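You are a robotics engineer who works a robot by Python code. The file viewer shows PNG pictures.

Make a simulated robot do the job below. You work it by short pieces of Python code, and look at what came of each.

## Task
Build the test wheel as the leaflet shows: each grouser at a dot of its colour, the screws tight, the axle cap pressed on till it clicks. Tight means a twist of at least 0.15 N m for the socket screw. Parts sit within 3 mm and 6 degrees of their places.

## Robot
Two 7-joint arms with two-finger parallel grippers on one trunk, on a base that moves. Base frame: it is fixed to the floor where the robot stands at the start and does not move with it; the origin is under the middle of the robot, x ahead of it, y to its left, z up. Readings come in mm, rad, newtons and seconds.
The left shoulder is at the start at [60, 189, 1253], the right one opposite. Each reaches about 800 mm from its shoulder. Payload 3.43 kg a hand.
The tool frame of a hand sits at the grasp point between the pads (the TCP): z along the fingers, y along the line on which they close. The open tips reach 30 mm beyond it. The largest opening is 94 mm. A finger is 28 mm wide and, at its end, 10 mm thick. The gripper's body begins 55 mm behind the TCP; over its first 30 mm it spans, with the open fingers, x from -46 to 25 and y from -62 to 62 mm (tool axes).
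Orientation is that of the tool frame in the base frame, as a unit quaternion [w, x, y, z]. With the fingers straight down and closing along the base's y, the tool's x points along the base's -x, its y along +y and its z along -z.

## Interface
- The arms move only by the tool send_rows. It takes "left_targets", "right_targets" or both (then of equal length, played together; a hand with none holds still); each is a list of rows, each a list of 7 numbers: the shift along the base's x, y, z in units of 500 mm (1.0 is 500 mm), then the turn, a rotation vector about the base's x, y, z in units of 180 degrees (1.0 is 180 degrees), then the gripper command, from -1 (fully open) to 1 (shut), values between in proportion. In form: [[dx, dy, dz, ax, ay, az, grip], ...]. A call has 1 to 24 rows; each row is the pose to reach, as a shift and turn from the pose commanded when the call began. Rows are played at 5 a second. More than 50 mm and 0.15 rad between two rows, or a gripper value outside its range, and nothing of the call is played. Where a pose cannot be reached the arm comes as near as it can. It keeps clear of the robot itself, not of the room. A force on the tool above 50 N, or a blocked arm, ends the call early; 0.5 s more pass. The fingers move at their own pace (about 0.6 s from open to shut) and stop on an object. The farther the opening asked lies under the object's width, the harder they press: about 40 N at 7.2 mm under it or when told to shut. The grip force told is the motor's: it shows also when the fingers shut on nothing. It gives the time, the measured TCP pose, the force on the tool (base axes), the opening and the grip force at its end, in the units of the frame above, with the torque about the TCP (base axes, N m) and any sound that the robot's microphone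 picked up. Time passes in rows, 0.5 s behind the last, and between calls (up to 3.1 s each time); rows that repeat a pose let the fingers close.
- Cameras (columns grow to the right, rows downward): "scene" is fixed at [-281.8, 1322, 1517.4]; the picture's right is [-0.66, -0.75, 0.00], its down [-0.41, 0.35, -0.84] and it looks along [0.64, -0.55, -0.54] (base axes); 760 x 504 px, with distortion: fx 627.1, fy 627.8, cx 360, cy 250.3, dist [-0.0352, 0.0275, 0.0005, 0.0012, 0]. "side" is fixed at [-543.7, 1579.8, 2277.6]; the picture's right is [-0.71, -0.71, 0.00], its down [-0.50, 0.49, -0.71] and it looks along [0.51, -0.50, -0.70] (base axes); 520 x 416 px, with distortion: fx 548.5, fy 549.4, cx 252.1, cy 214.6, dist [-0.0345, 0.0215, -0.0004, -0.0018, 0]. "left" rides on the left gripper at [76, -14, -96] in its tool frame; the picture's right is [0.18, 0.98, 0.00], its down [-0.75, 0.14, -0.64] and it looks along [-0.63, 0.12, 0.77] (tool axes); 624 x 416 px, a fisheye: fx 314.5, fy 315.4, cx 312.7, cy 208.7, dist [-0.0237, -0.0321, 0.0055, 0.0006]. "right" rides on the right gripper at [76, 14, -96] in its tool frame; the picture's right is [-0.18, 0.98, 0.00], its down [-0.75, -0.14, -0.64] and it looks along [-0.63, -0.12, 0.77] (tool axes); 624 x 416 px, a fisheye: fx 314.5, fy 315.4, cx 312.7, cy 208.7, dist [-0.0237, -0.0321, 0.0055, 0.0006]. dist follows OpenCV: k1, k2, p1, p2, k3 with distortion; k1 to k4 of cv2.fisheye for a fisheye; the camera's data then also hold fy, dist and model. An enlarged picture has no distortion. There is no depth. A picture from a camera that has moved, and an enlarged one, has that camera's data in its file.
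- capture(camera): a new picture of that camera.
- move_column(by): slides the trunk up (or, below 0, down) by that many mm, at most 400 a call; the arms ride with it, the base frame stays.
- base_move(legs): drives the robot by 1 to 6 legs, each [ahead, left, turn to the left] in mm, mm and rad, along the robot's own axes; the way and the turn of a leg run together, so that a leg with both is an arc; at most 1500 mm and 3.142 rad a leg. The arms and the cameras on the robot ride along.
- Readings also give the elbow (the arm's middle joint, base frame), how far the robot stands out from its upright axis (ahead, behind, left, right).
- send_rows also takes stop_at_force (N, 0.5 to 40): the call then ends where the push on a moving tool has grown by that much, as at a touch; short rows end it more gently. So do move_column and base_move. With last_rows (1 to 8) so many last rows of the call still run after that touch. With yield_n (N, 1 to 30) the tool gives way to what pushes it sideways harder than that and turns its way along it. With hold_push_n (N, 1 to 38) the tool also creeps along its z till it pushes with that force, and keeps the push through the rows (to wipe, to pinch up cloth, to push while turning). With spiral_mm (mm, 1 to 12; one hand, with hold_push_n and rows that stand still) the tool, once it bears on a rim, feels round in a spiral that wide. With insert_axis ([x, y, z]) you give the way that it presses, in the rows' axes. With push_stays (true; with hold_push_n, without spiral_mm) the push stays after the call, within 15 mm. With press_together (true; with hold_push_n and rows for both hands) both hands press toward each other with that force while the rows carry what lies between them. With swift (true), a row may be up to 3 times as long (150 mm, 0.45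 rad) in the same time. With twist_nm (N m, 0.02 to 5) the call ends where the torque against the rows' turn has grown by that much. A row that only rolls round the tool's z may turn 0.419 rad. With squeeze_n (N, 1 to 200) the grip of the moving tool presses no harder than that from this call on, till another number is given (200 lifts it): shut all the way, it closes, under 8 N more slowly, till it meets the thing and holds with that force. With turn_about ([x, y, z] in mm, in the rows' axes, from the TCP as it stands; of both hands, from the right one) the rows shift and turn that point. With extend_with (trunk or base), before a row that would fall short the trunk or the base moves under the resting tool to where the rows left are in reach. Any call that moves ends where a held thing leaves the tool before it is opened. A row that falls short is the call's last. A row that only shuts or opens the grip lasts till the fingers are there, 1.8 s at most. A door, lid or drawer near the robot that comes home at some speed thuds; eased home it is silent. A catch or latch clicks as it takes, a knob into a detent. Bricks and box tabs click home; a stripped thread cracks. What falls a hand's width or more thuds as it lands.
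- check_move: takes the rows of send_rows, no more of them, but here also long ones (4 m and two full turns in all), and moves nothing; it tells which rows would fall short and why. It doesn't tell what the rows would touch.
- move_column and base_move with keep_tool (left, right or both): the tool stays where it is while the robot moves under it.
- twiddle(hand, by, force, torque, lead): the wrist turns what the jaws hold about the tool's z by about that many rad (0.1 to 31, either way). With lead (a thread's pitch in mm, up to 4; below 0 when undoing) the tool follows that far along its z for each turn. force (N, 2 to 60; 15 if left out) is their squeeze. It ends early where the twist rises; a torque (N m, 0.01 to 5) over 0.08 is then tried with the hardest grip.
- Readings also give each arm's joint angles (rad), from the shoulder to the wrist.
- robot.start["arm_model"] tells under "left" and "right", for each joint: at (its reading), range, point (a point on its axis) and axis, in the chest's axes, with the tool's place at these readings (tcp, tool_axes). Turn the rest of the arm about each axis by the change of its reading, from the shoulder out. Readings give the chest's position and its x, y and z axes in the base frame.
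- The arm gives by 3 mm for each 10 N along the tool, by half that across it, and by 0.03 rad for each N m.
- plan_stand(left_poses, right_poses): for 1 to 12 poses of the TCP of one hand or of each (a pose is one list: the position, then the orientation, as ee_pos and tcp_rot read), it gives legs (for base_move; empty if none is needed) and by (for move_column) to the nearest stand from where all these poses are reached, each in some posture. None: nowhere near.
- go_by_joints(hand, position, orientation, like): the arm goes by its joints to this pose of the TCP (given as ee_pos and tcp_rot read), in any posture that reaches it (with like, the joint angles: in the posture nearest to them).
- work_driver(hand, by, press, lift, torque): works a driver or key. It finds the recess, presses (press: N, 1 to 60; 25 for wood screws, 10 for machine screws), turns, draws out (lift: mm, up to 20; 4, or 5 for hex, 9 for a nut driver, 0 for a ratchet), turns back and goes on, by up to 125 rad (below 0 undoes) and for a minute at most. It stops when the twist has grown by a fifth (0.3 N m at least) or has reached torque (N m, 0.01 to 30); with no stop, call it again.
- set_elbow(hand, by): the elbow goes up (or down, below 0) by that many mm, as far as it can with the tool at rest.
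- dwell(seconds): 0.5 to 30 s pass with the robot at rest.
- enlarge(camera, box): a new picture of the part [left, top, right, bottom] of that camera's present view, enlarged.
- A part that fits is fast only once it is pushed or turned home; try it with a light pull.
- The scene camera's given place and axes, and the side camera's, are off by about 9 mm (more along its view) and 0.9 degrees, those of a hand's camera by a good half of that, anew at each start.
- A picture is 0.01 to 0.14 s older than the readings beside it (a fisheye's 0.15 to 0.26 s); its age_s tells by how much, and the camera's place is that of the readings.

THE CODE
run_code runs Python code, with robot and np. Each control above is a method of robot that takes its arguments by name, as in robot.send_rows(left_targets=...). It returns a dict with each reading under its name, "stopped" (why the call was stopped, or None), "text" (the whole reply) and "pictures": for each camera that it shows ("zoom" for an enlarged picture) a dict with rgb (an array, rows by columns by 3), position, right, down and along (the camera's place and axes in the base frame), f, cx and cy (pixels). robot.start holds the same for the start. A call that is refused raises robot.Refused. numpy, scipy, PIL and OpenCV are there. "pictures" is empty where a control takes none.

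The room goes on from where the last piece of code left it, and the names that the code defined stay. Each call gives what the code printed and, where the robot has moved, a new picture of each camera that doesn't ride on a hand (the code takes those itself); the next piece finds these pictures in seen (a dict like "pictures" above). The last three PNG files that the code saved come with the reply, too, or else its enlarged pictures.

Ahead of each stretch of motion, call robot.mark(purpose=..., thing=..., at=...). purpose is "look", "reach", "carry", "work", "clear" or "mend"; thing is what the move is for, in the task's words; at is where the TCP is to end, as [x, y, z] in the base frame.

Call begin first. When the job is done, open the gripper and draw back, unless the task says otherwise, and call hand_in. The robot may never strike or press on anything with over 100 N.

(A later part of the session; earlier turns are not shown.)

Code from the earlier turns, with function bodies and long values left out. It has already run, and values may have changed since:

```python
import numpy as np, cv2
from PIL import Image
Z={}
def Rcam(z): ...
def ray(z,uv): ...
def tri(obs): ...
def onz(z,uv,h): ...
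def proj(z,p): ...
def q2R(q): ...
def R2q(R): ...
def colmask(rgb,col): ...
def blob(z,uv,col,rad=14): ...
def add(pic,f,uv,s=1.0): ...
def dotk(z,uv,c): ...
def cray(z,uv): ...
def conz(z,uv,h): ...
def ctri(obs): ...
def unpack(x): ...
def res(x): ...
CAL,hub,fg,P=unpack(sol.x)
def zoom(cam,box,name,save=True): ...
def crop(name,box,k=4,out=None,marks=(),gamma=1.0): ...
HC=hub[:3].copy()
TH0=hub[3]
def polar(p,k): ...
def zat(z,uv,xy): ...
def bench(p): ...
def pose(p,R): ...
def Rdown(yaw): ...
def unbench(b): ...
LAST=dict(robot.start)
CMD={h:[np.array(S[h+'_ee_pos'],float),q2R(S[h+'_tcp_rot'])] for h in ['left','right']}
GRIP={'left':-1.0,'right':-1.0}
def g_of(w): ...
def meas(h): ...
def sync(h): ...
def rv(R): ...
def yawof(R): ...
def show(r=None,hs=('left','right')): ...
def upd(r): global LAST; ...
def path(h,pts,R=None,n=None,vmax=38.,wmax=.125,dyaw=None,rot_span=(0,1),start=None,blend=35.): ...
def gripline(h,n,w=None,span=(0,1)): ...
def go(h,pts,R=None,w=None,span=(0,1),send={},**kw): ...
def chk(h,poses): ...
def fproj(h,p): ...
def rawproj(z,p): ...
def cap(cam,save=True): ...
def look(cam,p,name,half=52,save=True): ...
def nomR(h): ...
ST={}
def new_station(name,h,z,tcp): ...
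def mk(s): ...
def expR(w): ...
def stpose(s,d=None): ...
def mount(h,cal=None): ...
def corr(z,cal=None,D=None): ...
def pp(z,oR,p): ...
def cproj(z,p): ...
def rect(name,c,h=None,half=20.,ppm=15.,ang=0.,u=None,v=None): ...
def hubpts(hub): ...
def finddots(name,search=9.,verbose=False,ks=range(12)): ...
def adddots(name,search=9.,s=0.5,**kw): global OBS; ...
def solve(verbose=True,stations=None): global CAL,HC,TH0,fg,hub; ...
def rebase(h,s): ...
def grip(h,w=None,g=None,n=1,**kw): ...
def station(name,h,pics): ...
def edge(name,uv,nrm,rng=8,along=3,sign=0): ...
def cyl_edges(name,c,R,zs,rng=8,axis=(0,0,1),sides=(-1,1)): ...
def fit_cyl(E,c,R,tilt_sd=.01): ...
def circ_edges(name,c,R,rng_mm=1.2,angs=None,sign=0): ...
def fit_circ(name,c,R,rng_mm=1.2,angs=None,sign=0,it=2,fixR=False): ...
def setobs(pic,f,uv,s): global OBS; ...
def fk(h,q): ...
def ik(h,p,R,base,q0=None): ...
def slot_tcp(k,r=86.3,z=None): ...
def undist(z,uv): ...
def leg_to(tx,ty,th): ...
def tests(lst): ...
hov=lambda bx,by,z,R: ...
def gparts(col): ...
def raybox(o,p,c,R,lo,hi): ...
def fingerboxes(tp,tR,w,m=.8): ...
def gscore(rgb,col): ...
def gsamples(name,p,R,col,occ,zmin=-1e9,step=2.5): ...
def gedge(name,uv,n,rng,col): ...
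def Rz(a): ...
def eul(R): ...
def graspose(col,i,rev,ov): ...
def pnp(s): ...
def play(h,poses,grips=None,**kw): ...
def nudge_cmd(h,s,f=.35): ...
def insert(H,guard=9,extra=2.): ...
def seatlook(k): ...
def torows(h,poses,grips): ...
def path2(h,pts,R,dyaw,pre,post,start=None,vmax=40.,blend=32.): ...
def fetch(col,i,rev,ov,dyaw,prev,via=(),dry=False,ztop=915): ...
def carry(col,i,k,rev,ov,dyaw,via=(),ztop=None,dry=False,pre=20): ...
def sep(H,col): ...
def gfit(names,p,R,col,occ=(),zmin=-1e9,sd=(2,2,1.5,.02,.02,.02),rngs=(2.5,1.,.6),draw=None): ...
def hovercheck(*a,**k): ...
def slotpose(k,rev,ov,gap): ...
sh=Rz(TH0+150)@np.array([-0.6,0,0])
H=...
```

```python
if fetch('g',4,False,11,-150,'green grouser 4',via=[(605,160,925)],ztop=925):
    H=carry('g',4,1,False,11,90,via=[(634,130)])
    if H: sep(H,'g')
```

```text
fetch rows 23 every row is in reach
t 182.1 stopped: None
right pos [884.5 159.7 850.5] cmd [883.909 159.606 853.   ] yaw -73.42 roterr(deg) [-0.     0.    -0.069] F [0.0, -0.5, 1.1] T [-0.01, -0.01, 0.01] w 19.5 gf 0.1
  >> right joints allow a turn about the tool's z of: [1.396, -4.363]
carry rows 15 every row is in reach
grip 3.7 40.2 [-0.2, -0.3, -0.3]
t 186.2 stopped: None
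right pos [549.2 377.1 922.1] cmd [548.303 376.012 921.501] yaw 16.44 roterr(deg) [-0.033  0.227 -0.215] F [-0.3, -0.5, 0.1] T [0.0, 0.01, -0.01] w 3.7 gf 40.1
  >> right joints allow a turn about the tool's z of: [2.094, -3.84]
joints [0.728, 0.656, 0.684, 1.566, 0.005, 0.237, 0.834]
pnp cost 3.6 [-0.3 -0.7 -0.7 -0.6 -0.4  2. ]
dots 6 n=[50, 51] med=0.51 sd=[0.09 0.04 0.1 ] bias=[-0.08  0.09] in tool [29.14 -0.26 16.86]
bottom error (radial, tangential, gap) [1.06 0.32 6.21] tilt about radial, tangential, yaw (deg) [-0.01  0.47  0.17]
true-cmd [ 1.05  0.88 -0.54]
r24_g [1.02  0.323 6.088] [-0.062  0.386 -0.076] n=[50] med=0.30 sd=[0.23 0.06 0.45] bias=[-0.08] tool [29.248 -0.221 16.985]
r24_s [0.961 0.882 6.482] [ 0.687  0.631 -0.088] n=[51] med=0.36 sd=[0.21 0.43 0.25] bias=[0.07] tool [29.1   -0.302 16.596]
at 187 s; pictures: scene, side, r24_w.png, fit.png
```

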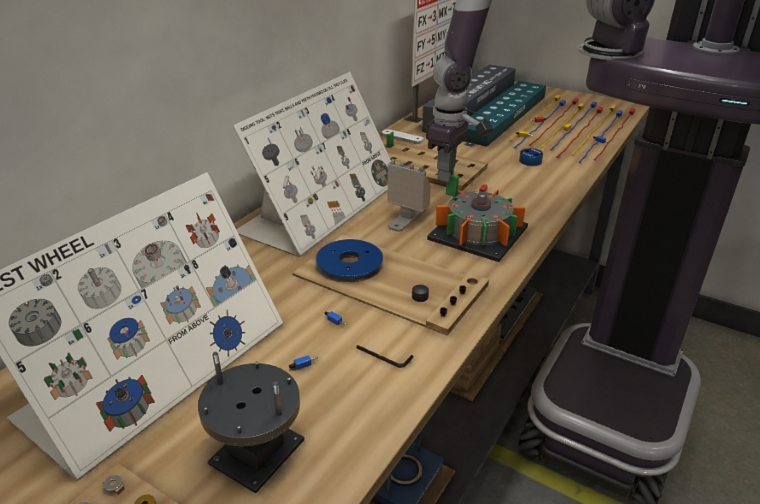

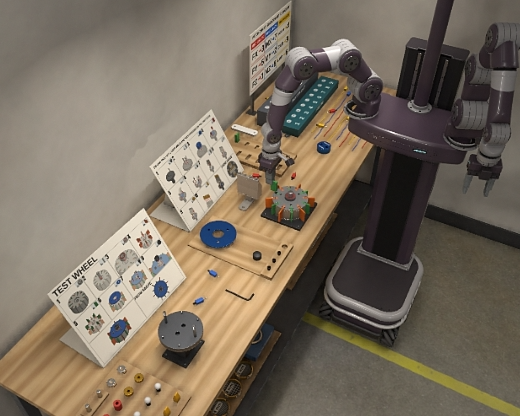

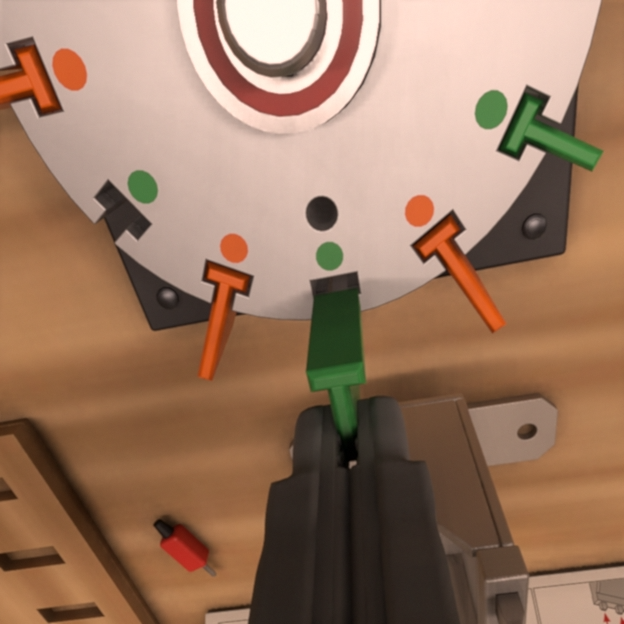

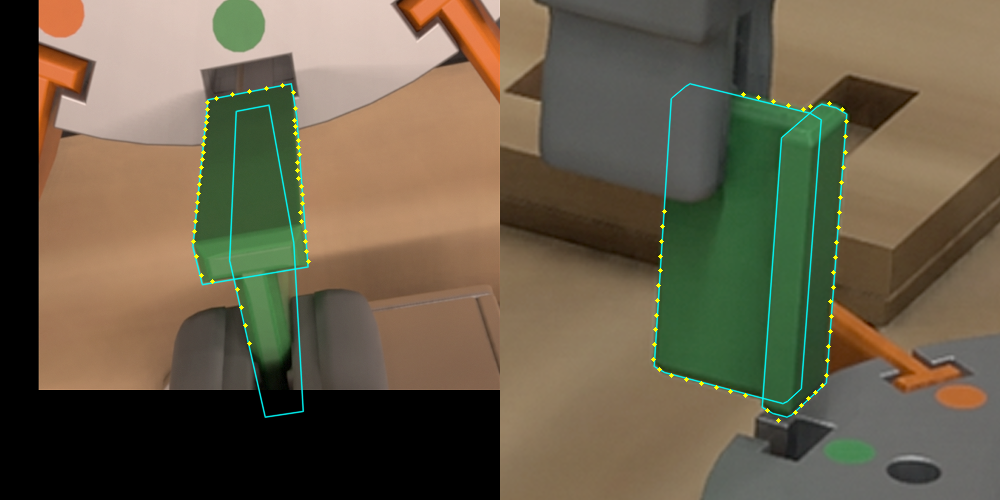

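```python
r=insert(H,guard=8); seatlook(1); look('scene',unbench([650,210,890]),'b',60)
```

```text
t 190.0 stopped: None
right pos [547.5 375.8 865.3] cmd [547.359 375.508 863.798] yaw 16.55 roterr(deg) [0.262 0.225 0.071] F [-0.4, 0.3, 2.6] T [0.01, 0.09, 0.03] w 3.7 gf 39.9
  >> right joints allow a turn about the tool's z of: [2.094, -3.84]
went down 55.7 of 55.7
at 190 s; pictures: scene, side, a.png, b.png
```

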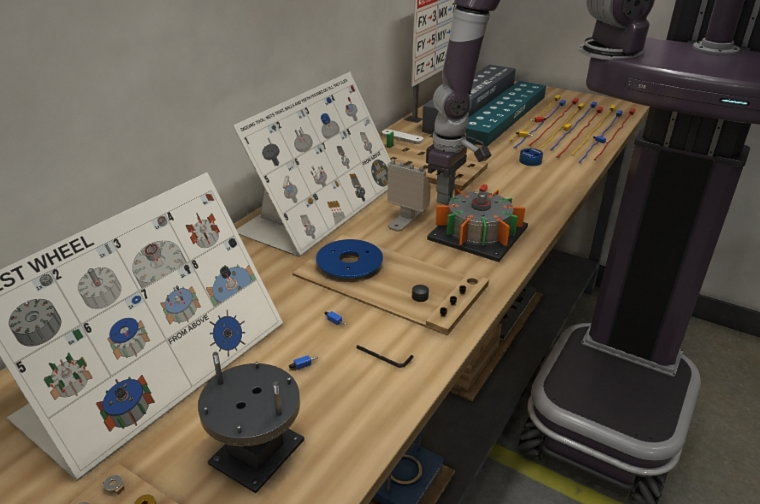

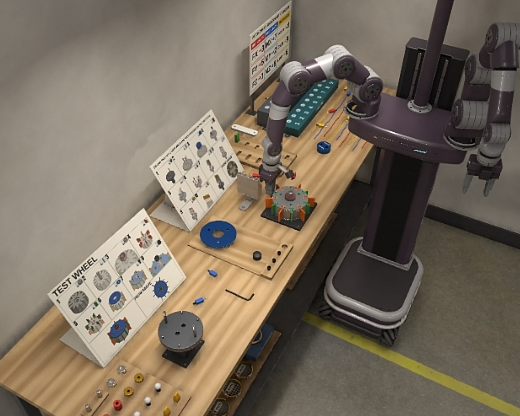

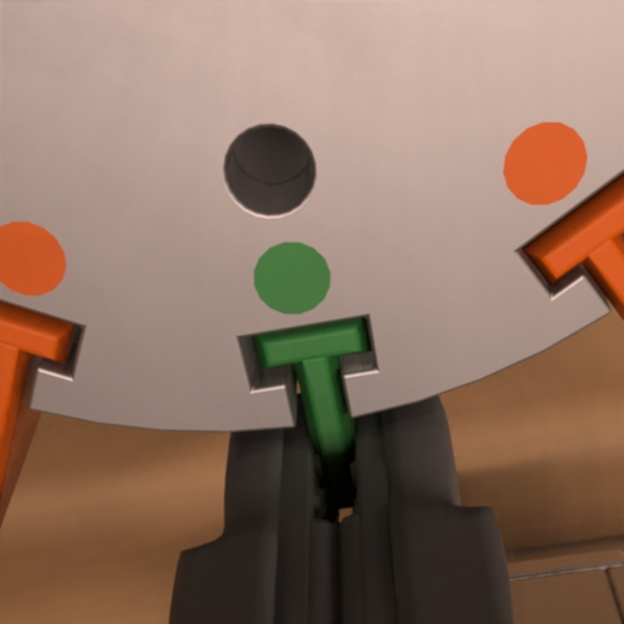

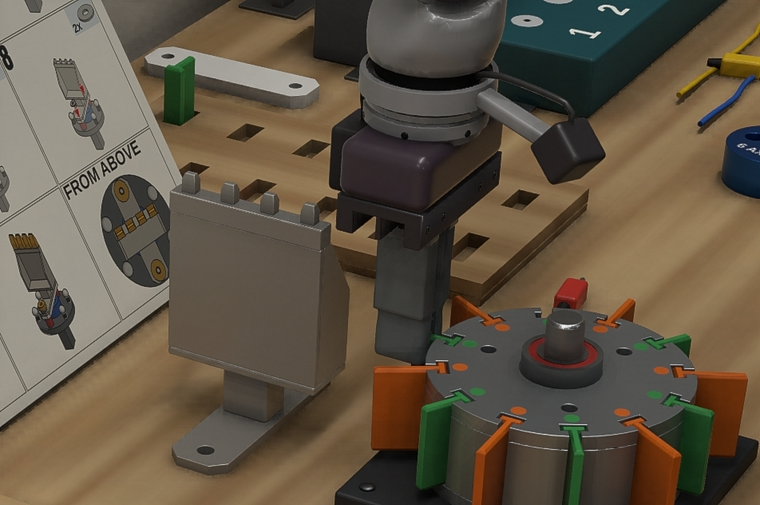

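```python
if fetch('g',5,False,18,-90,'green grouser 5',via=[(634,130,915)],ztop=915):
    H=carry('g',5,11,False,18,30,ztop=924)
    if H: sep(H,'g')
```

```text
fetch rows 17 every row is in reach
t 195.5 stopped: None
right pos [934.3 172.6 847.2] cmd [931.72  173.988 846.   ] yaw -73.33 roterr(deg) [0.068 0.092 0.023] F [-0.4, 0.4, -0.4] T [-0.03, -0.01, -0.01] w 20.0 gf 0.0
  >> right joints allow a turn about the tool's z of: [1.396, -4.363]
carry rows 15 every row is in reach
grip 3.5 40.0 [0.1, 0.6, 0.1]
t 200.7 stopped: None
right pos [528.7 290.3 913.9] cmd [528.024 290.535 914.501] yaw -43.54 roterr(deg) [-0.042 -0.106 -0.192] F [-0.2, 0.2, -0.7] T [-0.04, 0.04, 0.01] w 3.5 gf 39.5
  >> right joints allow a turn about the tool's z of: [4.014, -6.283]
joints [0.791, 0.412, 1.005, 1.686, -0.031, 0.038, 1.855]
pnp cost 9.3 [-0.9  0.7 -0.3 -0.1  0.9  2.2]
dots 6 n=[50, 52] med=0.51 sd=[0.16 0.05 0.16] bias=[-0.15 -0.11] in tool [30.12 -0.27 12.27]
bottom error (radial, tangential, gap) [-1.38  0.09  3.37] tilt about radial, tangential, yaw (deg) [-0.05  0.22 -0.15]
true-cmd [-0.11  0.61 -0.82]
r25_g [-1.379  0.068  3.316] [-0.011  0.24  -0.03 ] n=[50] med=0.41 sd=[0.24 0.06 0.45] bias=[-0.17] tool [30.09  -0.329 12.326]
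r25_s [-1.396  0.15   3.377] [-0.074  0.203 -0.111] n=[52] med=0.32 sd=[0.45 0.09 0.29] bias=[-0.1] tool [30.139 -0.193 12.265]
at 201 s; pictures: scene, side, r25_w.png, fit.png
```

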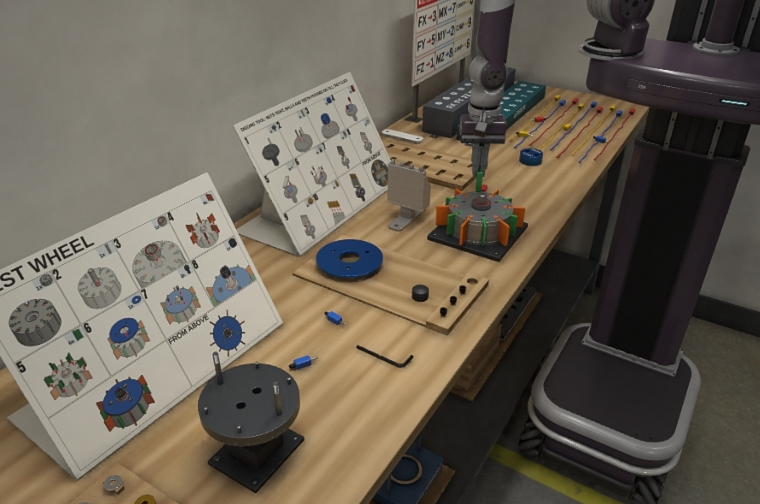

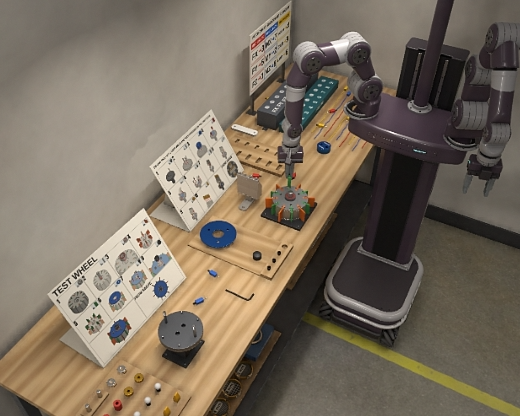

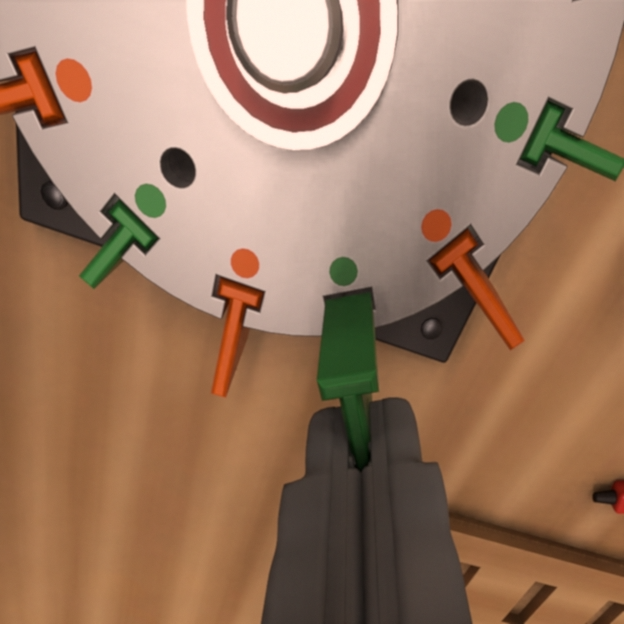

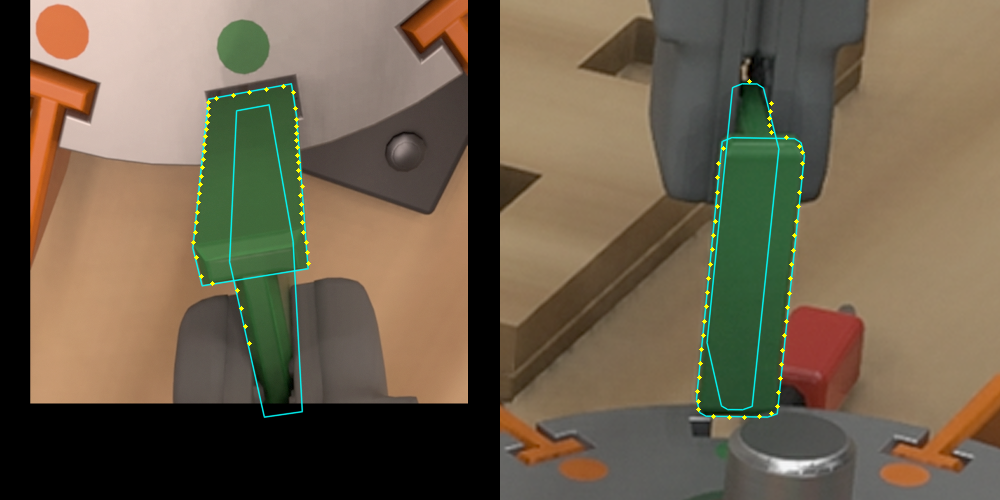

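```python
r=insert(H); seatlook(11)
```

```text
t 204.6 stopped: None
right pos [529.9 289.8 859.6] cmd [528.806 289.873 859.433] yaw -43.43 roterr(deg) [ 0.063  0.067 -0.181] F [-1.5, 2.2, 3.7] T [0.04, 0.1, 0.0] w 3.5 gf 40.0
  >> right joints allow a turn about the tool's z of: [4.014, -6.283]
went down 54.1 of 52.9
at 205 s; pictures: scene, side, a.png, b.png
```

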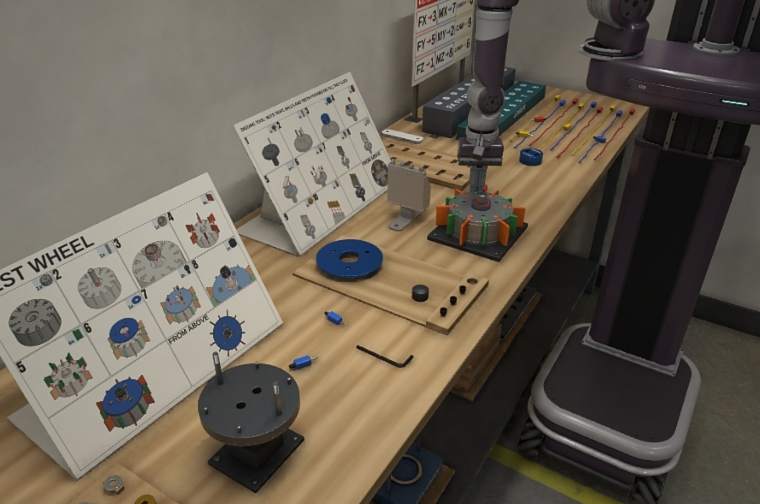

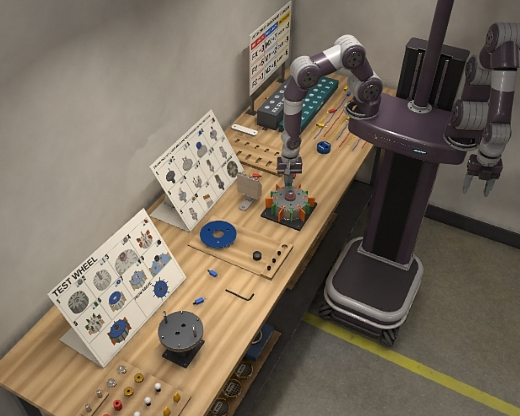

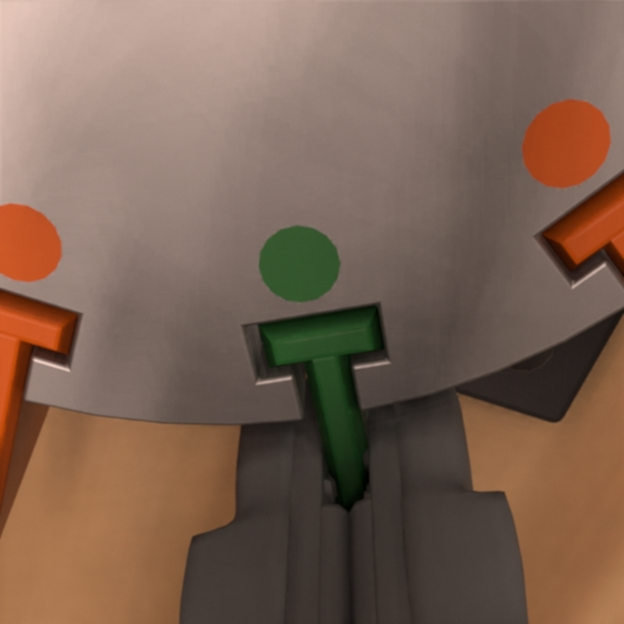

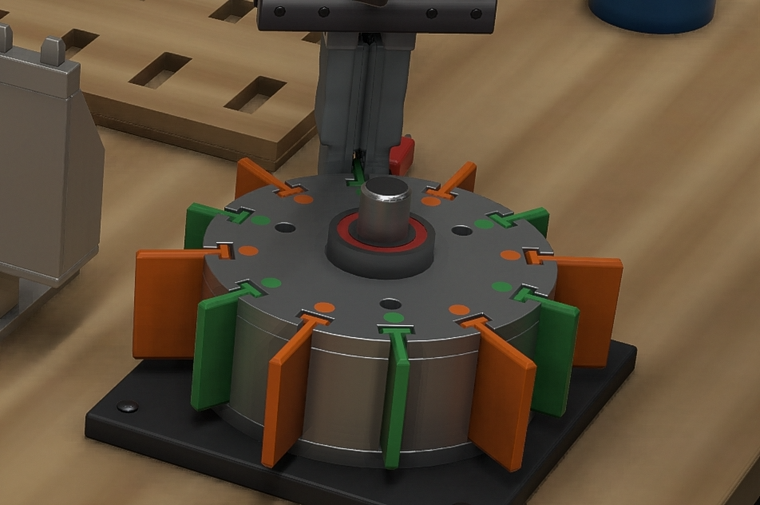

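```python
solve(stations=['L0','R0','L1','L3','L4','L5','L7','L8','L9','R2','R3','R11','R12','R16','R17','R18','R19','R20','R21','R22','R23','R24','R25'])
look('scene',[554,649,800],'s_disc2',42,save=False); look('scene',[320,600,800],'s_scr2',42,save=False)
DC=(P['dh0']+P['dh1']+P['dh2'])/3; print('disc',DC,bench(DC))
for nm in ['l_disc','s_disc2']:
    for R in [69,21.6]:
        c,Rr,e,E=fit_circ(nm,DC,R,1.5,angs=np.arange(-60,100,5) if R>30 else np.arange(120,250,5),it=3); print(nm,'far side',c,Rr,e)
    for k in ['dh0','dh1','dh2']:
        c,Rr,e,E=fit_circ(nm,P[k],4.4,.8); print('   ',k,c,Rr,e,np.degrees(np.arctan2(*(c-DC)[1::-1])))
for k in range(3):
    print('hub hole',*fit_circ('l9_hub',P['hole%d'%k],4.1,.8)[:3])
print('hub hole',*fit_circ('l8_hub',P['hole2'],4.1,.8)[:3])
im,W,uv=rect('l_disc',DC,half=75,ppm=5); cv2.circle(im,(375,375),345,(0,255,255),1); cv2.circle(im,(375,375),108,(0,255,255),1); Image.fromarray(im).save('a.png')
u=np.array([0.763,0.646,0]); 
for nm,f,out in [('s_scr2','s2','b.png')]:
    o,_=corr(Z[nm]); v=P[f]-o; v[2]=0; v/=np.linalg.norm(v); side=np.array([v[1],-v[0],0])
    im,W,uv=rect(nm,P[f]-[0,0,6],half=14,ppm=25,u=side,v=[0,0,-1]); im=(255*(im/255.)**.45).astype(np.uint8)
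    for zz in range(0,18,2): cv2.line(im,(0,200+25*zz),(700 if zz%8==0 else 30,200+25*zz),(0,255,255),1)
    Image.fromarray(im).save(out)
uv=cproj('l5_scr',P['s3']); 
mk=[cproj('l5_scr',P['s3']+[6.5*np.cos(a),6.5*np.sin(a),-dz]) for a in np.radians(np.arange(0,360,20)) for dz in(0,8)]
crop('l5_scr',(230,260,410,400),5,marks=mk,gamma=.45)
```

```text
scene [ -4.164   9.8    -0.673  -2.466 -13.455   2.222] +- [1.5 1.3 1.6 0.9 1.1 0.9]
side [ 0.88  -2.451 -1.878  7.753  4.254  0.531] +- [3.6 3.3 2.9 1.6 1.7 1.3]
left [ 2.629  1.711  5.915 -6.403 -1.155  1.729] +- [0.2 0.3 0.5 1.  1.  1. ]
right [-4.352 -8.617  1.839 -0.781 -4.936 -5.223] +- [0.2 0.4 0.5 1.2 1.2 1.1]
hub [464.729 350.953 848.767 -13.412  52.052  41.034] +- [0.2  0.18 0.57 0.06 0.05 0.16] fg [13.819  0.811 29.914] cost 200.8 of 682
R22 [399.608 413.005 914.428] [-0.392 -0.095 -0.272  0.594  1.238 -0.883]
R23 [485.748 435.657 913.869] [-0.352 -0.743  0.069 -0.498  0.852 -1.268]
R24 [549.971 376.876 921.069] [ 0.271 -0.724 -0.631 -0.452 -0.871  0.703]
R25 [528.388 291.139 913.766] [-0.412  0.739 -0.234  0.034  0.472  0.809]
  outlier ('l1_axle', 'finger', array([-1.049, -5.983]))
disc [555.152 650.264 801.692] [716.161 467.065 801.692]
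l_disc far side [555.351 650.369 801.692] 68.83184719994951 0.029043923312926267
l_disc far side [555.272 650.31  801.692] 21.582776593397682 0.026287705316534016
    dh0 [594.711 661.918 801.697] 4.3923645873634145 0.04962356824441283 16.414788971913413
    dh1 [525.468 678.628 801.678] 4.421401811932837 0.04027061211751359 136.3026446936595
    dh2 [545.519 610.464 801.702] 4.439010035971148 0.044810274800748395 -103.6051834486461
s_disc2 far side [554.77  650.482 801.692] 68.96039197946935 0.03026248123531161
s_disc2 far side [555.069 650.504 801.692] 21.714441606803543 0.050153050242361275
    dh0 [594.308 661.983 801.697] 4.443907271119005 0.03904201355106096 16.661657865782097
    dh1 [525.117 678.874 801.678] 4.421058226124776 0.06641057608121059 136.39131671862475
    dh2 [545.162 610.651 801.702] 4.409640364918226 0.046289718032764604 -104.15392599348486
hub hole [503.599 362.533 848.767] 4.196607917905668 0.04088776273400896
hub hole [434.643 379.078 848.767] 4.238282091931375 0.04415208150704597
hub hole [454.936 311.017 848.767] 4.244323875891016 0.050914649564282044
hub hole [454.978 311.097 848.767] 4.3371356419763165 0.030494442080478912
at 205 s; pictures: a.png, b.png, l5_scr_c.png
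```

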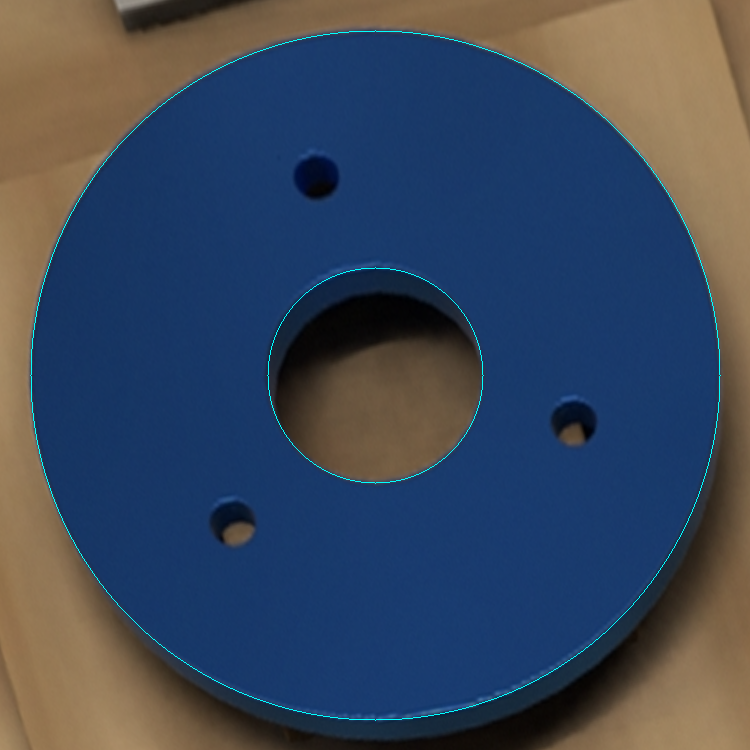

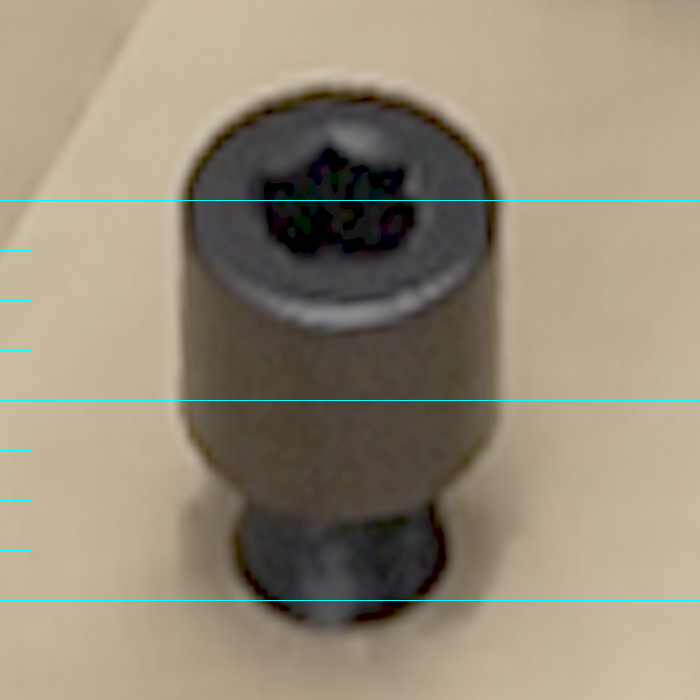

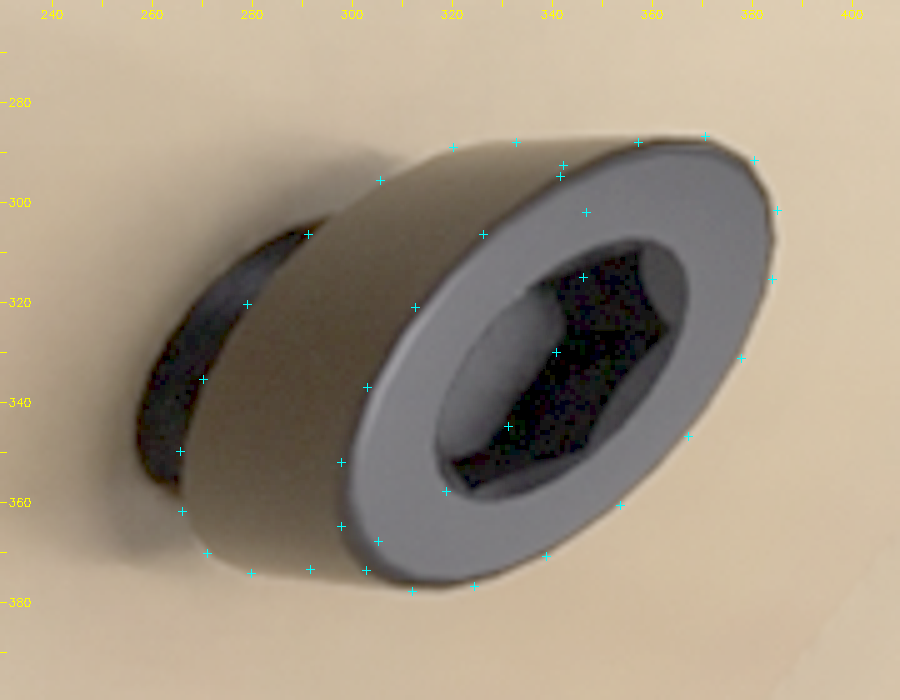

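```python
h='right'; p0,R0=CMD[h]; up=p0+[0,0,2]; END=unbench([400,235,1030])
ps=path2(h,[[p0[0],p0[1],950],END],Rdown(76.6),120,28,0,start=(up,R0),blend=50); print(len(ps),chk(h,ps))
robot.mark(purpose='clear',thing='green grouser 6',at=[float(v) for v in END])
play(h,[(up,R0)],[g_of(14)])
play(h,ps,gripline(h,len(ps),70,(.3,.9))); show(); print(LAST['right_joint angles'])
look('scene',HC,'s_done5',46); look('right',HC,'a',70)
def sweep(leg):
    x,y,hd=LAST['robot x, y, heading']; out=[]
    for s in np.linspace(0.01,1,21):
        a=leg[2]*s; V=np.array([[np.sin(a),-(1-np.cos(a))],[1-np.cos(a),np.sin(a)]])/a; c=np.array([x,y])+Rz(np.degrees(hd))[:2,:2]@(V@np.array(leg[:2])*s)
        out.append(round(max(bench([*(c+Rz(np.degrees(hd+a))[:2,:2]@[cx,cy]),0])[0] for cx in(-230,230) for cy in(-203,203))))
    return out
b=unbench([172,375,0]); leg=leg_to(b[0],b[1],16.4); print(leg,sweep(leg))
```

```text
18 every row is in reach
t 210.4 stopped: None
left pos [-122.3  121.4 1132.7] cmd [-121.7  121.1 1131.8] yaw 122.10 roterr(deg) [-0.156 -0.045 -0.1  ] F [-0.1, 0.2, 0.0] T [0.0, -0.03, -0.03] w 55.9 gf 0.1
right pos [ 319.8  337.1 1029.8] cmd [ 317.375  338.375 1030.   ] yaw 76.35 roterr(deg) [ 0.161 -0.019 -0.247] F [-1.4, 0.2, -0.2] T [-0.04, 0.0, -0.03] w 69.8 gf 0.0
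  >> right joints allow a turn about the tool's z of: [2.443, -3.491]
[0.017, 0.485, 0.237, 2.222, -0.009, 0.194, 0.513]
[360.43748191119374, 416.1235907829258, -1.56976600267293] [410, 407, 405, 403, 401, 399, 397, 396, 395, 394, 393, 393, 393, 393, 394, 395, 396, 397, 398, 400, 402]
at 210 s; pictures: scene, side, s_done5.png, a.png
```

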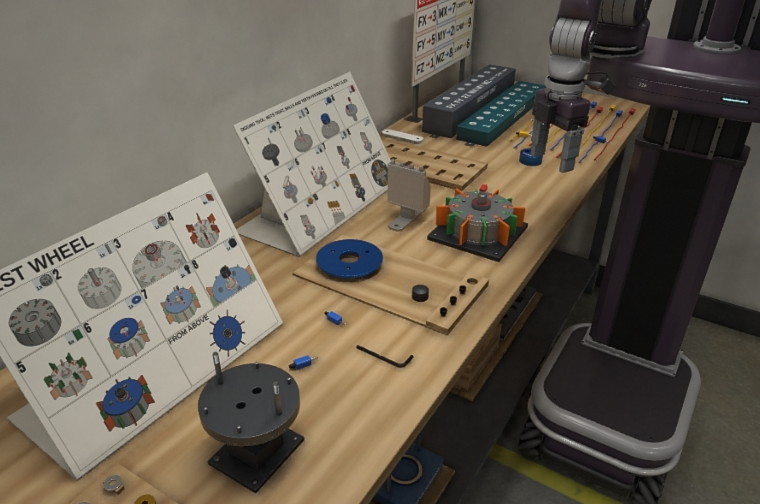

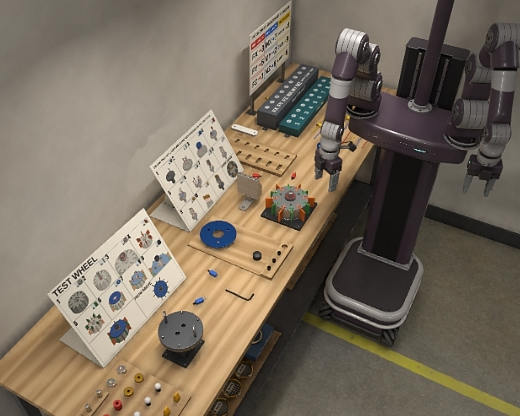

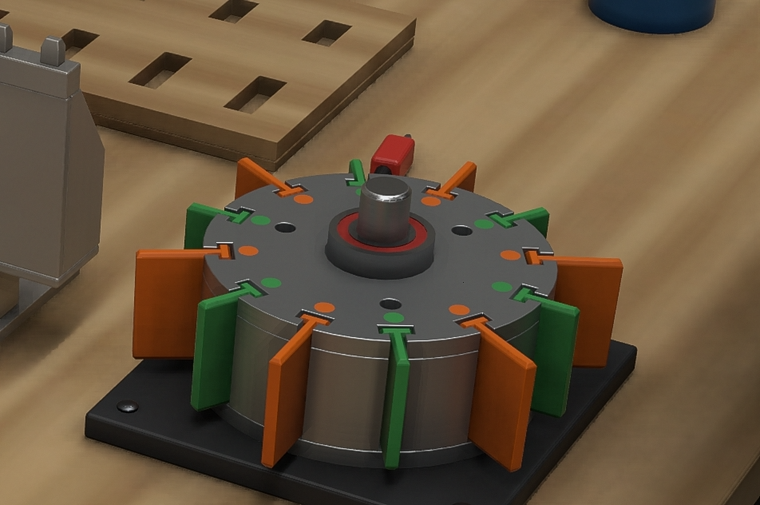

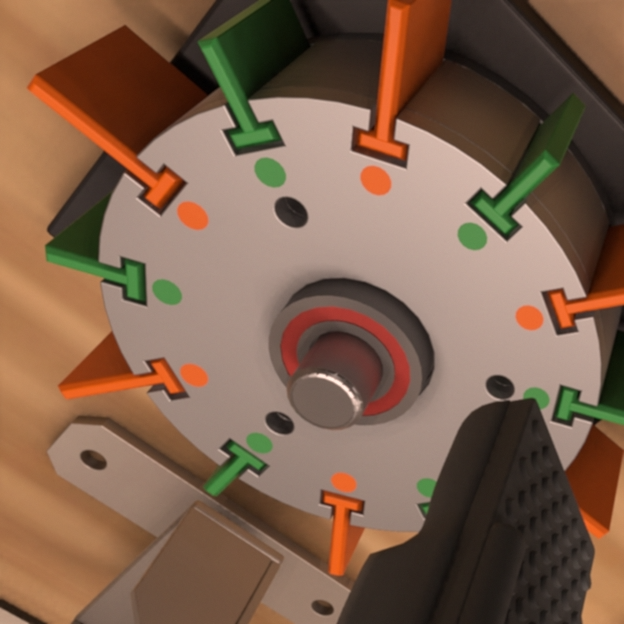

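```python
RL=Rdown(-73.6); RR=Rdown(106.4)
for yc in [350,375,400]:
  for cz in [1253,1200]:
    b=unbench([168,yc,0]); base=(b[0],b[1],16.4,cz); out=[]
    for h,R,s in [('left',RL,1),('right',RR,-1)]:
        for c in [(716,467,824),(716,467,920),(560,420,920),(544,205,920),(544,205,876)]:
            q,e=ik(h,unbench([c[0],c[1]+s*74,c[2]]),R,base); out.append('%s%.0f/%.2f'%(h[0],e,q[5]))
    print(yc,cz,out)
    print('    screws',[(h[0],round(ik(h,unbench(c),Rdown(16.4),base)[0][5],2)) for h in ['left','right'] for c in [(469,447,832),(469,527,832),(585,205,890),(523,240,890),(523,170,890)]])
```

```text
350 1253 ['l0/0.61', 'l0/0.64', 'l0/0.10', 'l0/0.35', 'l0/0.30', 'r0/0.96', 'r0/0.91', 'r0/0.25', 'r0/0.04', 'r0/0.01']
    screws [('l', np.float64(-0.29)), ('l', np.float64(-0.35)), ('l', np.float64(0.62)), ('l', np.float64(0.35)), ('l', np.float64(0.55)), ('r', np.float64(0.14)), ('r', np.float64(0.39)), ('r', np.float64(0.14)), ('r', np.float64(0.0)), ('r', np.float64(-0.08))]
350 1200 ['l0/0.61', 'l0/0.71', 'l0/0.21', 'l0/0.43', 'l0/0.36', 'r0/0.93', 'r0/0.95', 'r0/0.35', 'r0/0.15', 'r0/0.06']
    screws [('l', np.float64(-0.23)), ('l', np.float64(-0.3)), ('l', np.float64(0.66)), ('l', np.float64(0.41)), ('l', np.float64(0.6)), ('r', np.float64(0.19)), ('r', np.float64(0.42)), ('r', np.float64(0.22)), ('r', np.float64(0.05)), ('r', np.float64(0.01))]
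375 1253 ['l0/0.61', 'l0/0.64', 'l0/0.11', 'l0/0.40', 'l0/0.35', 'r0/0.95', 'r0/0.85', 'r0/0.22', 'r0/0.05', 'r0/0.01']
    screws [('l', np.float64(-0.25)), ('l', np.float64(-0.34)), ('l', np.float64(0.7)), ('l', np.float64(0.41)), ('l', np.float64(0.63)), ('r', np.float64(0.08)), ('r', np.float64(0.31)), ('r', np.float64(0.13)), ('r', np.float64(-0.07)), ('r', np.float64(-0.08))]
375 1200 ['l0/0.61', 'l0/0.71', 'l0/0.22', 'l0/0.48', 'l0/0.41', 'r0/0.85', 'r0/0.89', 'r0/0.31', 'r0/0.16', 'r0/0.07']
    screws [('l', np.float64(-0.2)), ('l', np.float64(-0.29)), ('l', np.float64(0.74)), ('l', np.float64(0.48)), ('l', np.float64(0.68)), ('r', np.float64(0.12)), ('r', np.float64(0.34)), ('r', np.float64(0.22)), ('r', np.float64(0.03)), ('r', np.float64(0.01))]
400 1253 ['l0/0.62', 'l0/0.65', 'l0/0.13', 'l0/0.46', 'l0/0.42', 'r0/0.83', 'r0/0.80', 'r0/0.18', 'r0/0.07', 'r0/0.00']
    screws [('l', np.float64(-0.21)), ('l', np.float64(-0.32)), ('l', np.float64(0.79)), ('l', np.float64(0.48)), ('l', np.float64(0.73)), ('r', np.float64(0.01)), ('r', np.float64(0.23)), ('r', np.float64(0.13)), ('r', np.float64(-0.08)), ('r', np.float64(-0.08))]
400 1200 ['l0/0.62', 'l0/0.71', 'l0/0.24', 'l0/0.54', 'l0/0.47', 'r0/0.78', 'r0/0.85', 'r0/0.28', 'r0/0.18', 'r0/0.09']
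    screws [('l', np.float64(-0.15)), ('l', np.float64(-0.27)), ('l', np.float64(0.82)), ('l', np.float64(0.54)), ('l', np.float64(0.76)), ('r', np.float64(0.06)), ('r', np.float64(0.27)), ('r', np.float64(0.21)), ('r', np.float64(0.02)), ('r', np.float64(0.02))]
at 210 s; pictures: none, as the robot has not moved
```

```python
b=unbench([166,385,0]); leg=leg_to(b[0],b[1],16.4); print(leg,sweep(leg))
robot.mark(purpose='reach',thing='blue disc (stand facing the bench)',at=[float(v) for v in unbench([716,393,825])])
r=upd(robot.base_move(legs=[leg])); sync('left'); sync('right'); show()
x,y,hd=r['robot x, y, heading']; print(bench([x,y,0]),np.degrees(hd),bench(r['chest position']))
if not r['stopped']:
    print(bench(meas('right')[0]),bench(meas('left')[0]))
    if abs(bench(meas('right')[0])[0]-520)<40:
        r=upd(robot.move_column(by=-65.)); sync('left'); sync('right'); show(); print(r['chest position'])
cap('left'); cap('right')
```

```text
[363.57215931186676, 428.6898098120974, -1.56976600267293] [410, 407, 404, 401, 398, 396, 394, 392, 390, 389, 388, 388, 387, 387, 388, 388, 389, 391, 392, 394, 396]
t 215.0 stopped: None
left pos [ 231.6  770.2 1132.2] cmd [ 231.6  770.2 1132.2] yaw 32.27 roterr(deg) [0. 0. 0.] F [-0.4, 0.1, 0.4] T [0.01, 0.01, 0.01] w 55.9 gf 0.0
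right pos [ 446.1  329.  1028.9] cmd [ 446.1  329.  1028.9] yaw -13.33 roterr(deg) [0. 0. 0.] F [-0.3, 0.5, 0.3] T [0.01, -0.05, 0.0] w 69.8 gf 0.0
  >> cut short: leg 1
[168.658 381.086   0.   ] 16.386592940741544 [ 169.59   384.251 1257.6  ]
[ 520.84   189.662 1028.9  ] [ 439.637  673.473 1132.2  ]
t 216.4 stopped: None
left pos [ 229.7  771.7 1068.1] cmd [ 229.7  771.7 1068.1] yaw 32.27 roterr(deg) [0. 0. 0.] F [0.7, -0.1, 0.5] T [-0.01, -0.03, 0.01] w 55.9 gf 0.1
right pos [445.8 329.8 964.8] cmd [445.8 329.8 964.8] yaw -13.33 roterr(deg) [0. 0. 0.] F [0.3, -0.2, -0.3] T [0.01, -0.01, 0.0] w 69.8 gf 0.1
[53.1, 416.2, 1192.2]
at 216 s; pictures: scene, side, left.png, right.png
```

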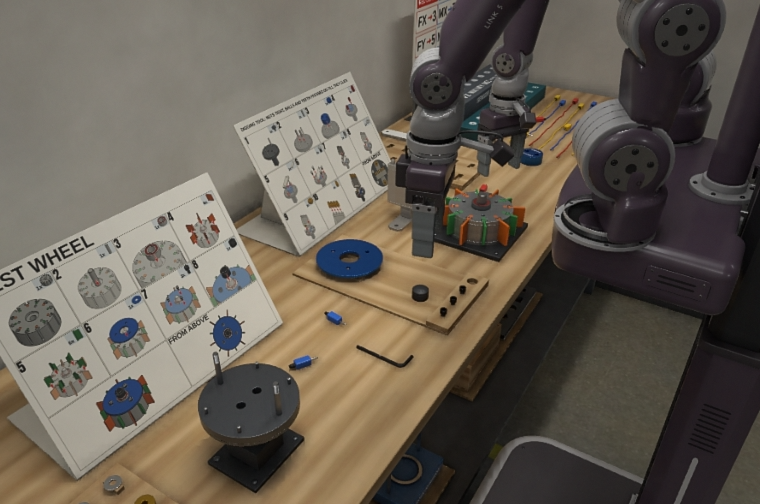

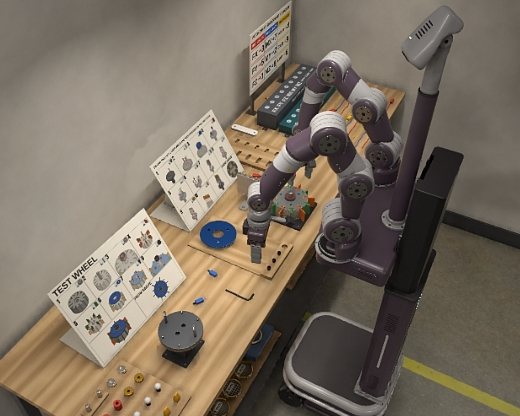

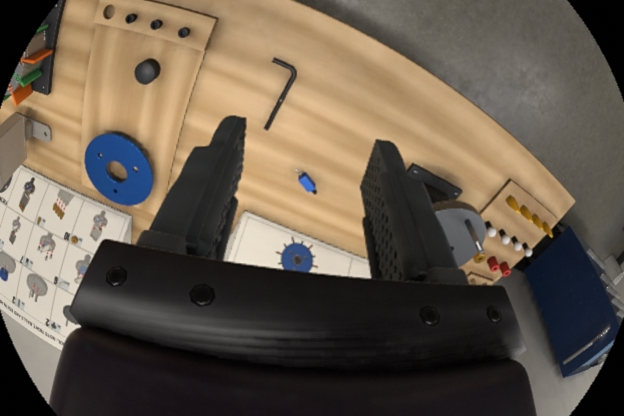

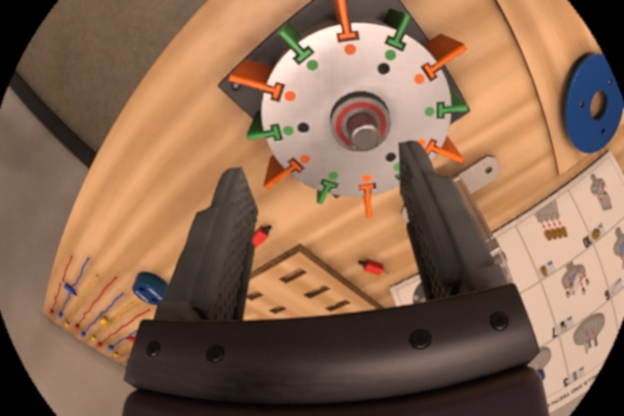

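```python
upd(robot.dwell(seconds=0.5))
look('right',HC,'r30_hub',100,save=False); station('R30','right',['r30_hub']); print(adddots('r30_hub',7),pnp('R30'),ST['R30']['d'])
look('left',DC,'l30_disc',52); look('left',unbench([480,490,800]),'l30_scr',60); station('L30','left',['l30_disc','l30_scr'])
def discholes(nm,C=None,rng=2.5,keys=('dh0','dh1','dh2'),verbose=True):
    for k in keys:
        c=P[k]; uv=cproj(nm,c)
        if not(20<uv[0]<604 and 20<uv[1]<604): continue
        c,R,e,E=fit_circ(nm,c,4.4,rng,it=3,fixR=True)
        if verbose: print(nm,k,(c-P[k]).round(2),round(e,3))
        if e<.15: setobs(nm,k,cproj(nm,c),1.5)
discholes('l30_disc')
print(pnp('L30'),ST['L30']['d'])
rebase('left','L30'); rebase('right','R30')
WD=70.; DD=np.sqrt(69**2-35**2)+14
def two(C,gap=0,yaw=0):
    u=Rz(16.4+yaw)@np.array([0,1.,0]); C=np.array(C,float)
    return (C+u*(DD+gap),Rdown(-73.6+yaw)),(C-u*(DD+gap),Rdown(106.4+yaw))
def rows2(PL,PR,gl=None,gr=None):
    return dict(left_targets=torows('left',PL,gl or [GRIP['left']]*len(PL)),right_targets=torows('right',PR,gr or [GRIP['right']]*len(PR)))
def chk2(PL,PR):
    idx=[int(i) for i in np.linspace(0,len(PL)-1,min(24,len(PL)))]
    return robot.check_move(**rows2([PL[i] for i in idx],[PR[i] for i in idx]))['text']
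ZT=DC[2]-5-1.5+30
(lp,lR),(rp,rR)=two([DC[0],DC[1],ZT+18],6)
PR=path2('right',[unbench([570,330,965]),[rp[0],rp[1],905],rp],rR,119.7,0,25,blend=60,vmax=34); n=len(PR)
PL=path('left',[[lp[0],lp[1],920],lp],lR,n=n,blend=60,dyaw=-105.8,rot_span=(0,.88))
print(n,[(bench(p).round().tolist(),round(yawof(R))) for p,R in PR]); print([(bench(p).round().tolist(),round(yawof(R))) for p,R in PL])
print(max(np.linalg.norm(rv(b[1]@a[1].T)) for a,b in zip(PL,PL[1:])))
C=[[DC[0],DC[1],ZT],[DC[0],DC[1],900],unbench([560,400,920]),[HC[0],HC[1],920],[HC[0],HC[1],877]]
print(chk2(PL+[two(c)[0] for c in C],PR+[two(c)[1] for c in C]))
```

```text
6 5.055580949514891 [ 0.341 -0.835  0.229 -1.157  0.415 -2.088]
l30_disc dh0 [2.86 0.61 0.  ] 0.049
l30_disc dh1 [1.93 0.72 0.  ] 0.068
l30_disc dh2 [2.37 0.3  0.  ] 0.073
4.385802944071655 [-0.106 -0.701 -0.857 -0.053  2.069 -0.428]
17 [([523.0, 195.0, 965.0], -8), ([528.0, 209.0, 965.0], 0), ([535.0, 230.0, 965.0], 8), ([543.0, 253.0, 965.0], 17), ([551.0, 277.0, 965.0], 25), ([562.0, 299.0, 964.0], 34), ([576.0, 319.0, 960.0], 42), ([594.0, 335.0, 955.0], 51), ([614.0, 347.0, 947.0], 59), ([635.0, 356.0, 938.0], 68), ([656.0, 364.0, 930.0], 76), ([677.0, 372.0, 920.0], 84), ([696.0, 380.0, 905.0], 93), ([709.0, 385.0, 885.0], 101), ([715.0, 387.0, 863.0], 106), ([716.0, 388.0, 849.0], 106), ([716.0, 388.0, 843.0], 106)]
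[([444.0, 672.0, 1064.0], 30), ([457.0, 666.0, 1057.0], 25), ([478.0, 656.0, 1046.0], 18), ([501.0, 646.0, 1034.0], 9), ([524.0, 635.0, 1022.0], 1), ([546.0, 625.0, 1010.0], -7), ([569.0, 614.0, 998.0], -15), ([592.0, 604.0, 986.0], -24), ([615.0, 593.0, 973.0], -32), ([638.0, 583.0, 961.0], -40), ([661.0, 572.0, 949.0], -49), ([683.0, 562.0, 936.0], -57), ([701.0, 554.0, 916.0], -65), ([712.0, 548.0, 891.0], -74), ([716.0, 547.0, 866.0], -74), ([716.0, 547.0, 850.0], -74), ([716.0, 547.0, 843.0], -74)]
0.1449745665732283
every row is in reach
at 217 s; pictures: scene, side, l30_disc.png, l30_scr.png
```

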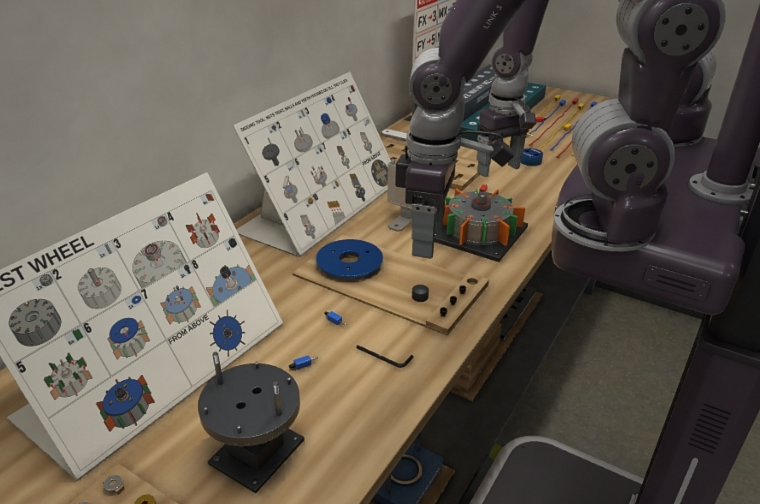

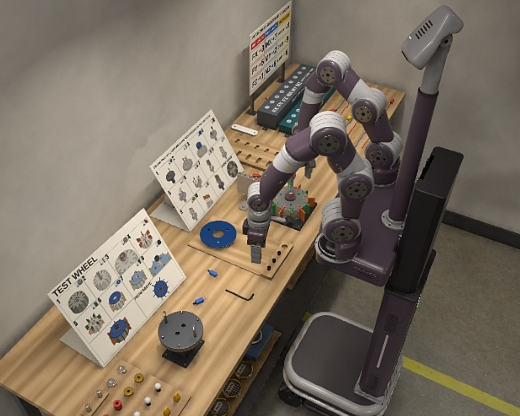

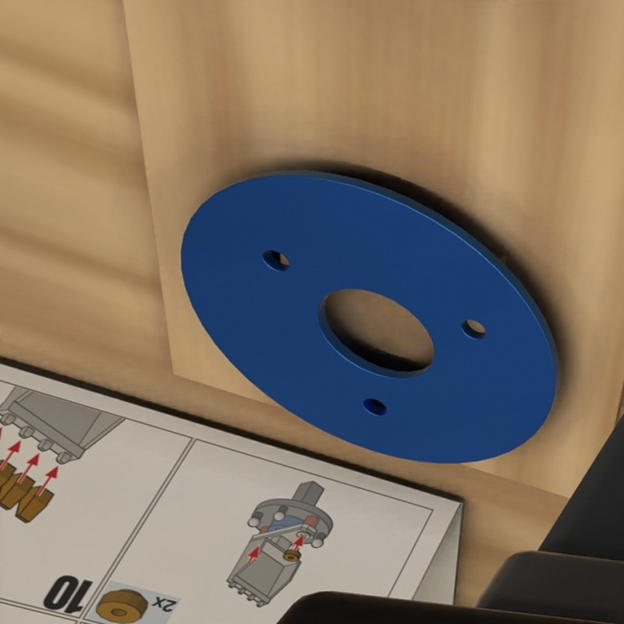

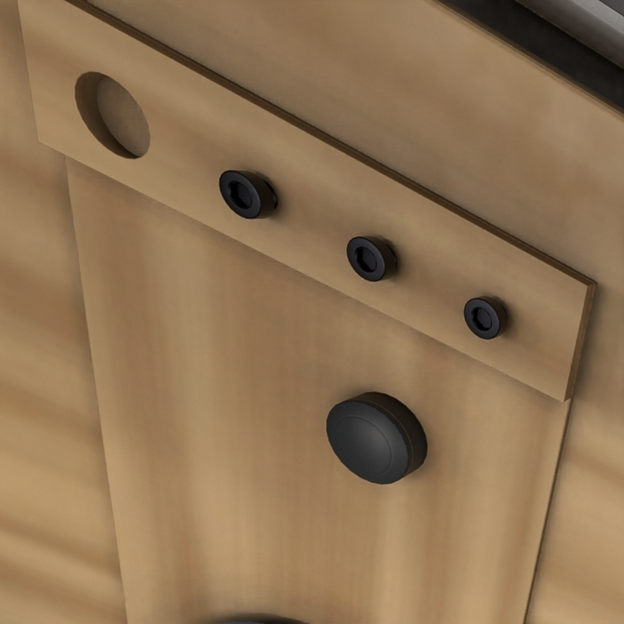

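```python
def play2(PL,PR,gl=None,gr=None,**kw):
    r=upd(robot.send_rows(**rows2(PL,PR,gl,gr),**kw))
    if gl: GRIP['left']=gl[-1]
    if gr: GRIP['right']=gr[-1]
    if r['stopped']: sync('left'); sync('right')
    else: CMD['left']=[np.array(PL[-1][0]),PL[-1][1]]; CMD['right']=[np.array(PR[-1][0]),PR[-1][1]]
    return r
robot.mark(purpose='reach',thing='blue disc',at=[float(v) for v in two([DC[0],DC[1],ZT])[0][0]])
play2(PL,PR,gripline('left',n,WD,(.1,.6)),gripline('right',n,WD,(.1,.6))); upd(robot.dwell(seconds=0.5)); show()
for h in ['left','right']:
    look(h,DC+(meas(h)[0]-DC)*[.6,.6,0],h[0]+'31_disc',140); station(h[0].upper()+'31',h,[h[0]+'31_disc'])
look('scene',DC+[0,0,20],'s31',55)
```

```text
t 221.6 stopped: None
left pos [532.4 726.6 842. ] cmd [532.716 726.495 843.192] yaw -73.58 roterr(deg) [-0.069 -0.092  0.021] F [-0.9, -0.5, -0.7] T [0.04, -0.02, 0.01] w 69.9 gf 0.0
right pos [580.1 575.4 844.2] cmd [577.588 574.033 843.192] yaw 106.42 roterr(deg) [ 0.    -0.     0.021] F [0.6, 0.6, -0.6] T [0.0, -0.01, 0.0] w 69.8 gf 0.0
at 222 s; pictures: scene, side, l31_disc.png, r31_disc.png, s31.png
```

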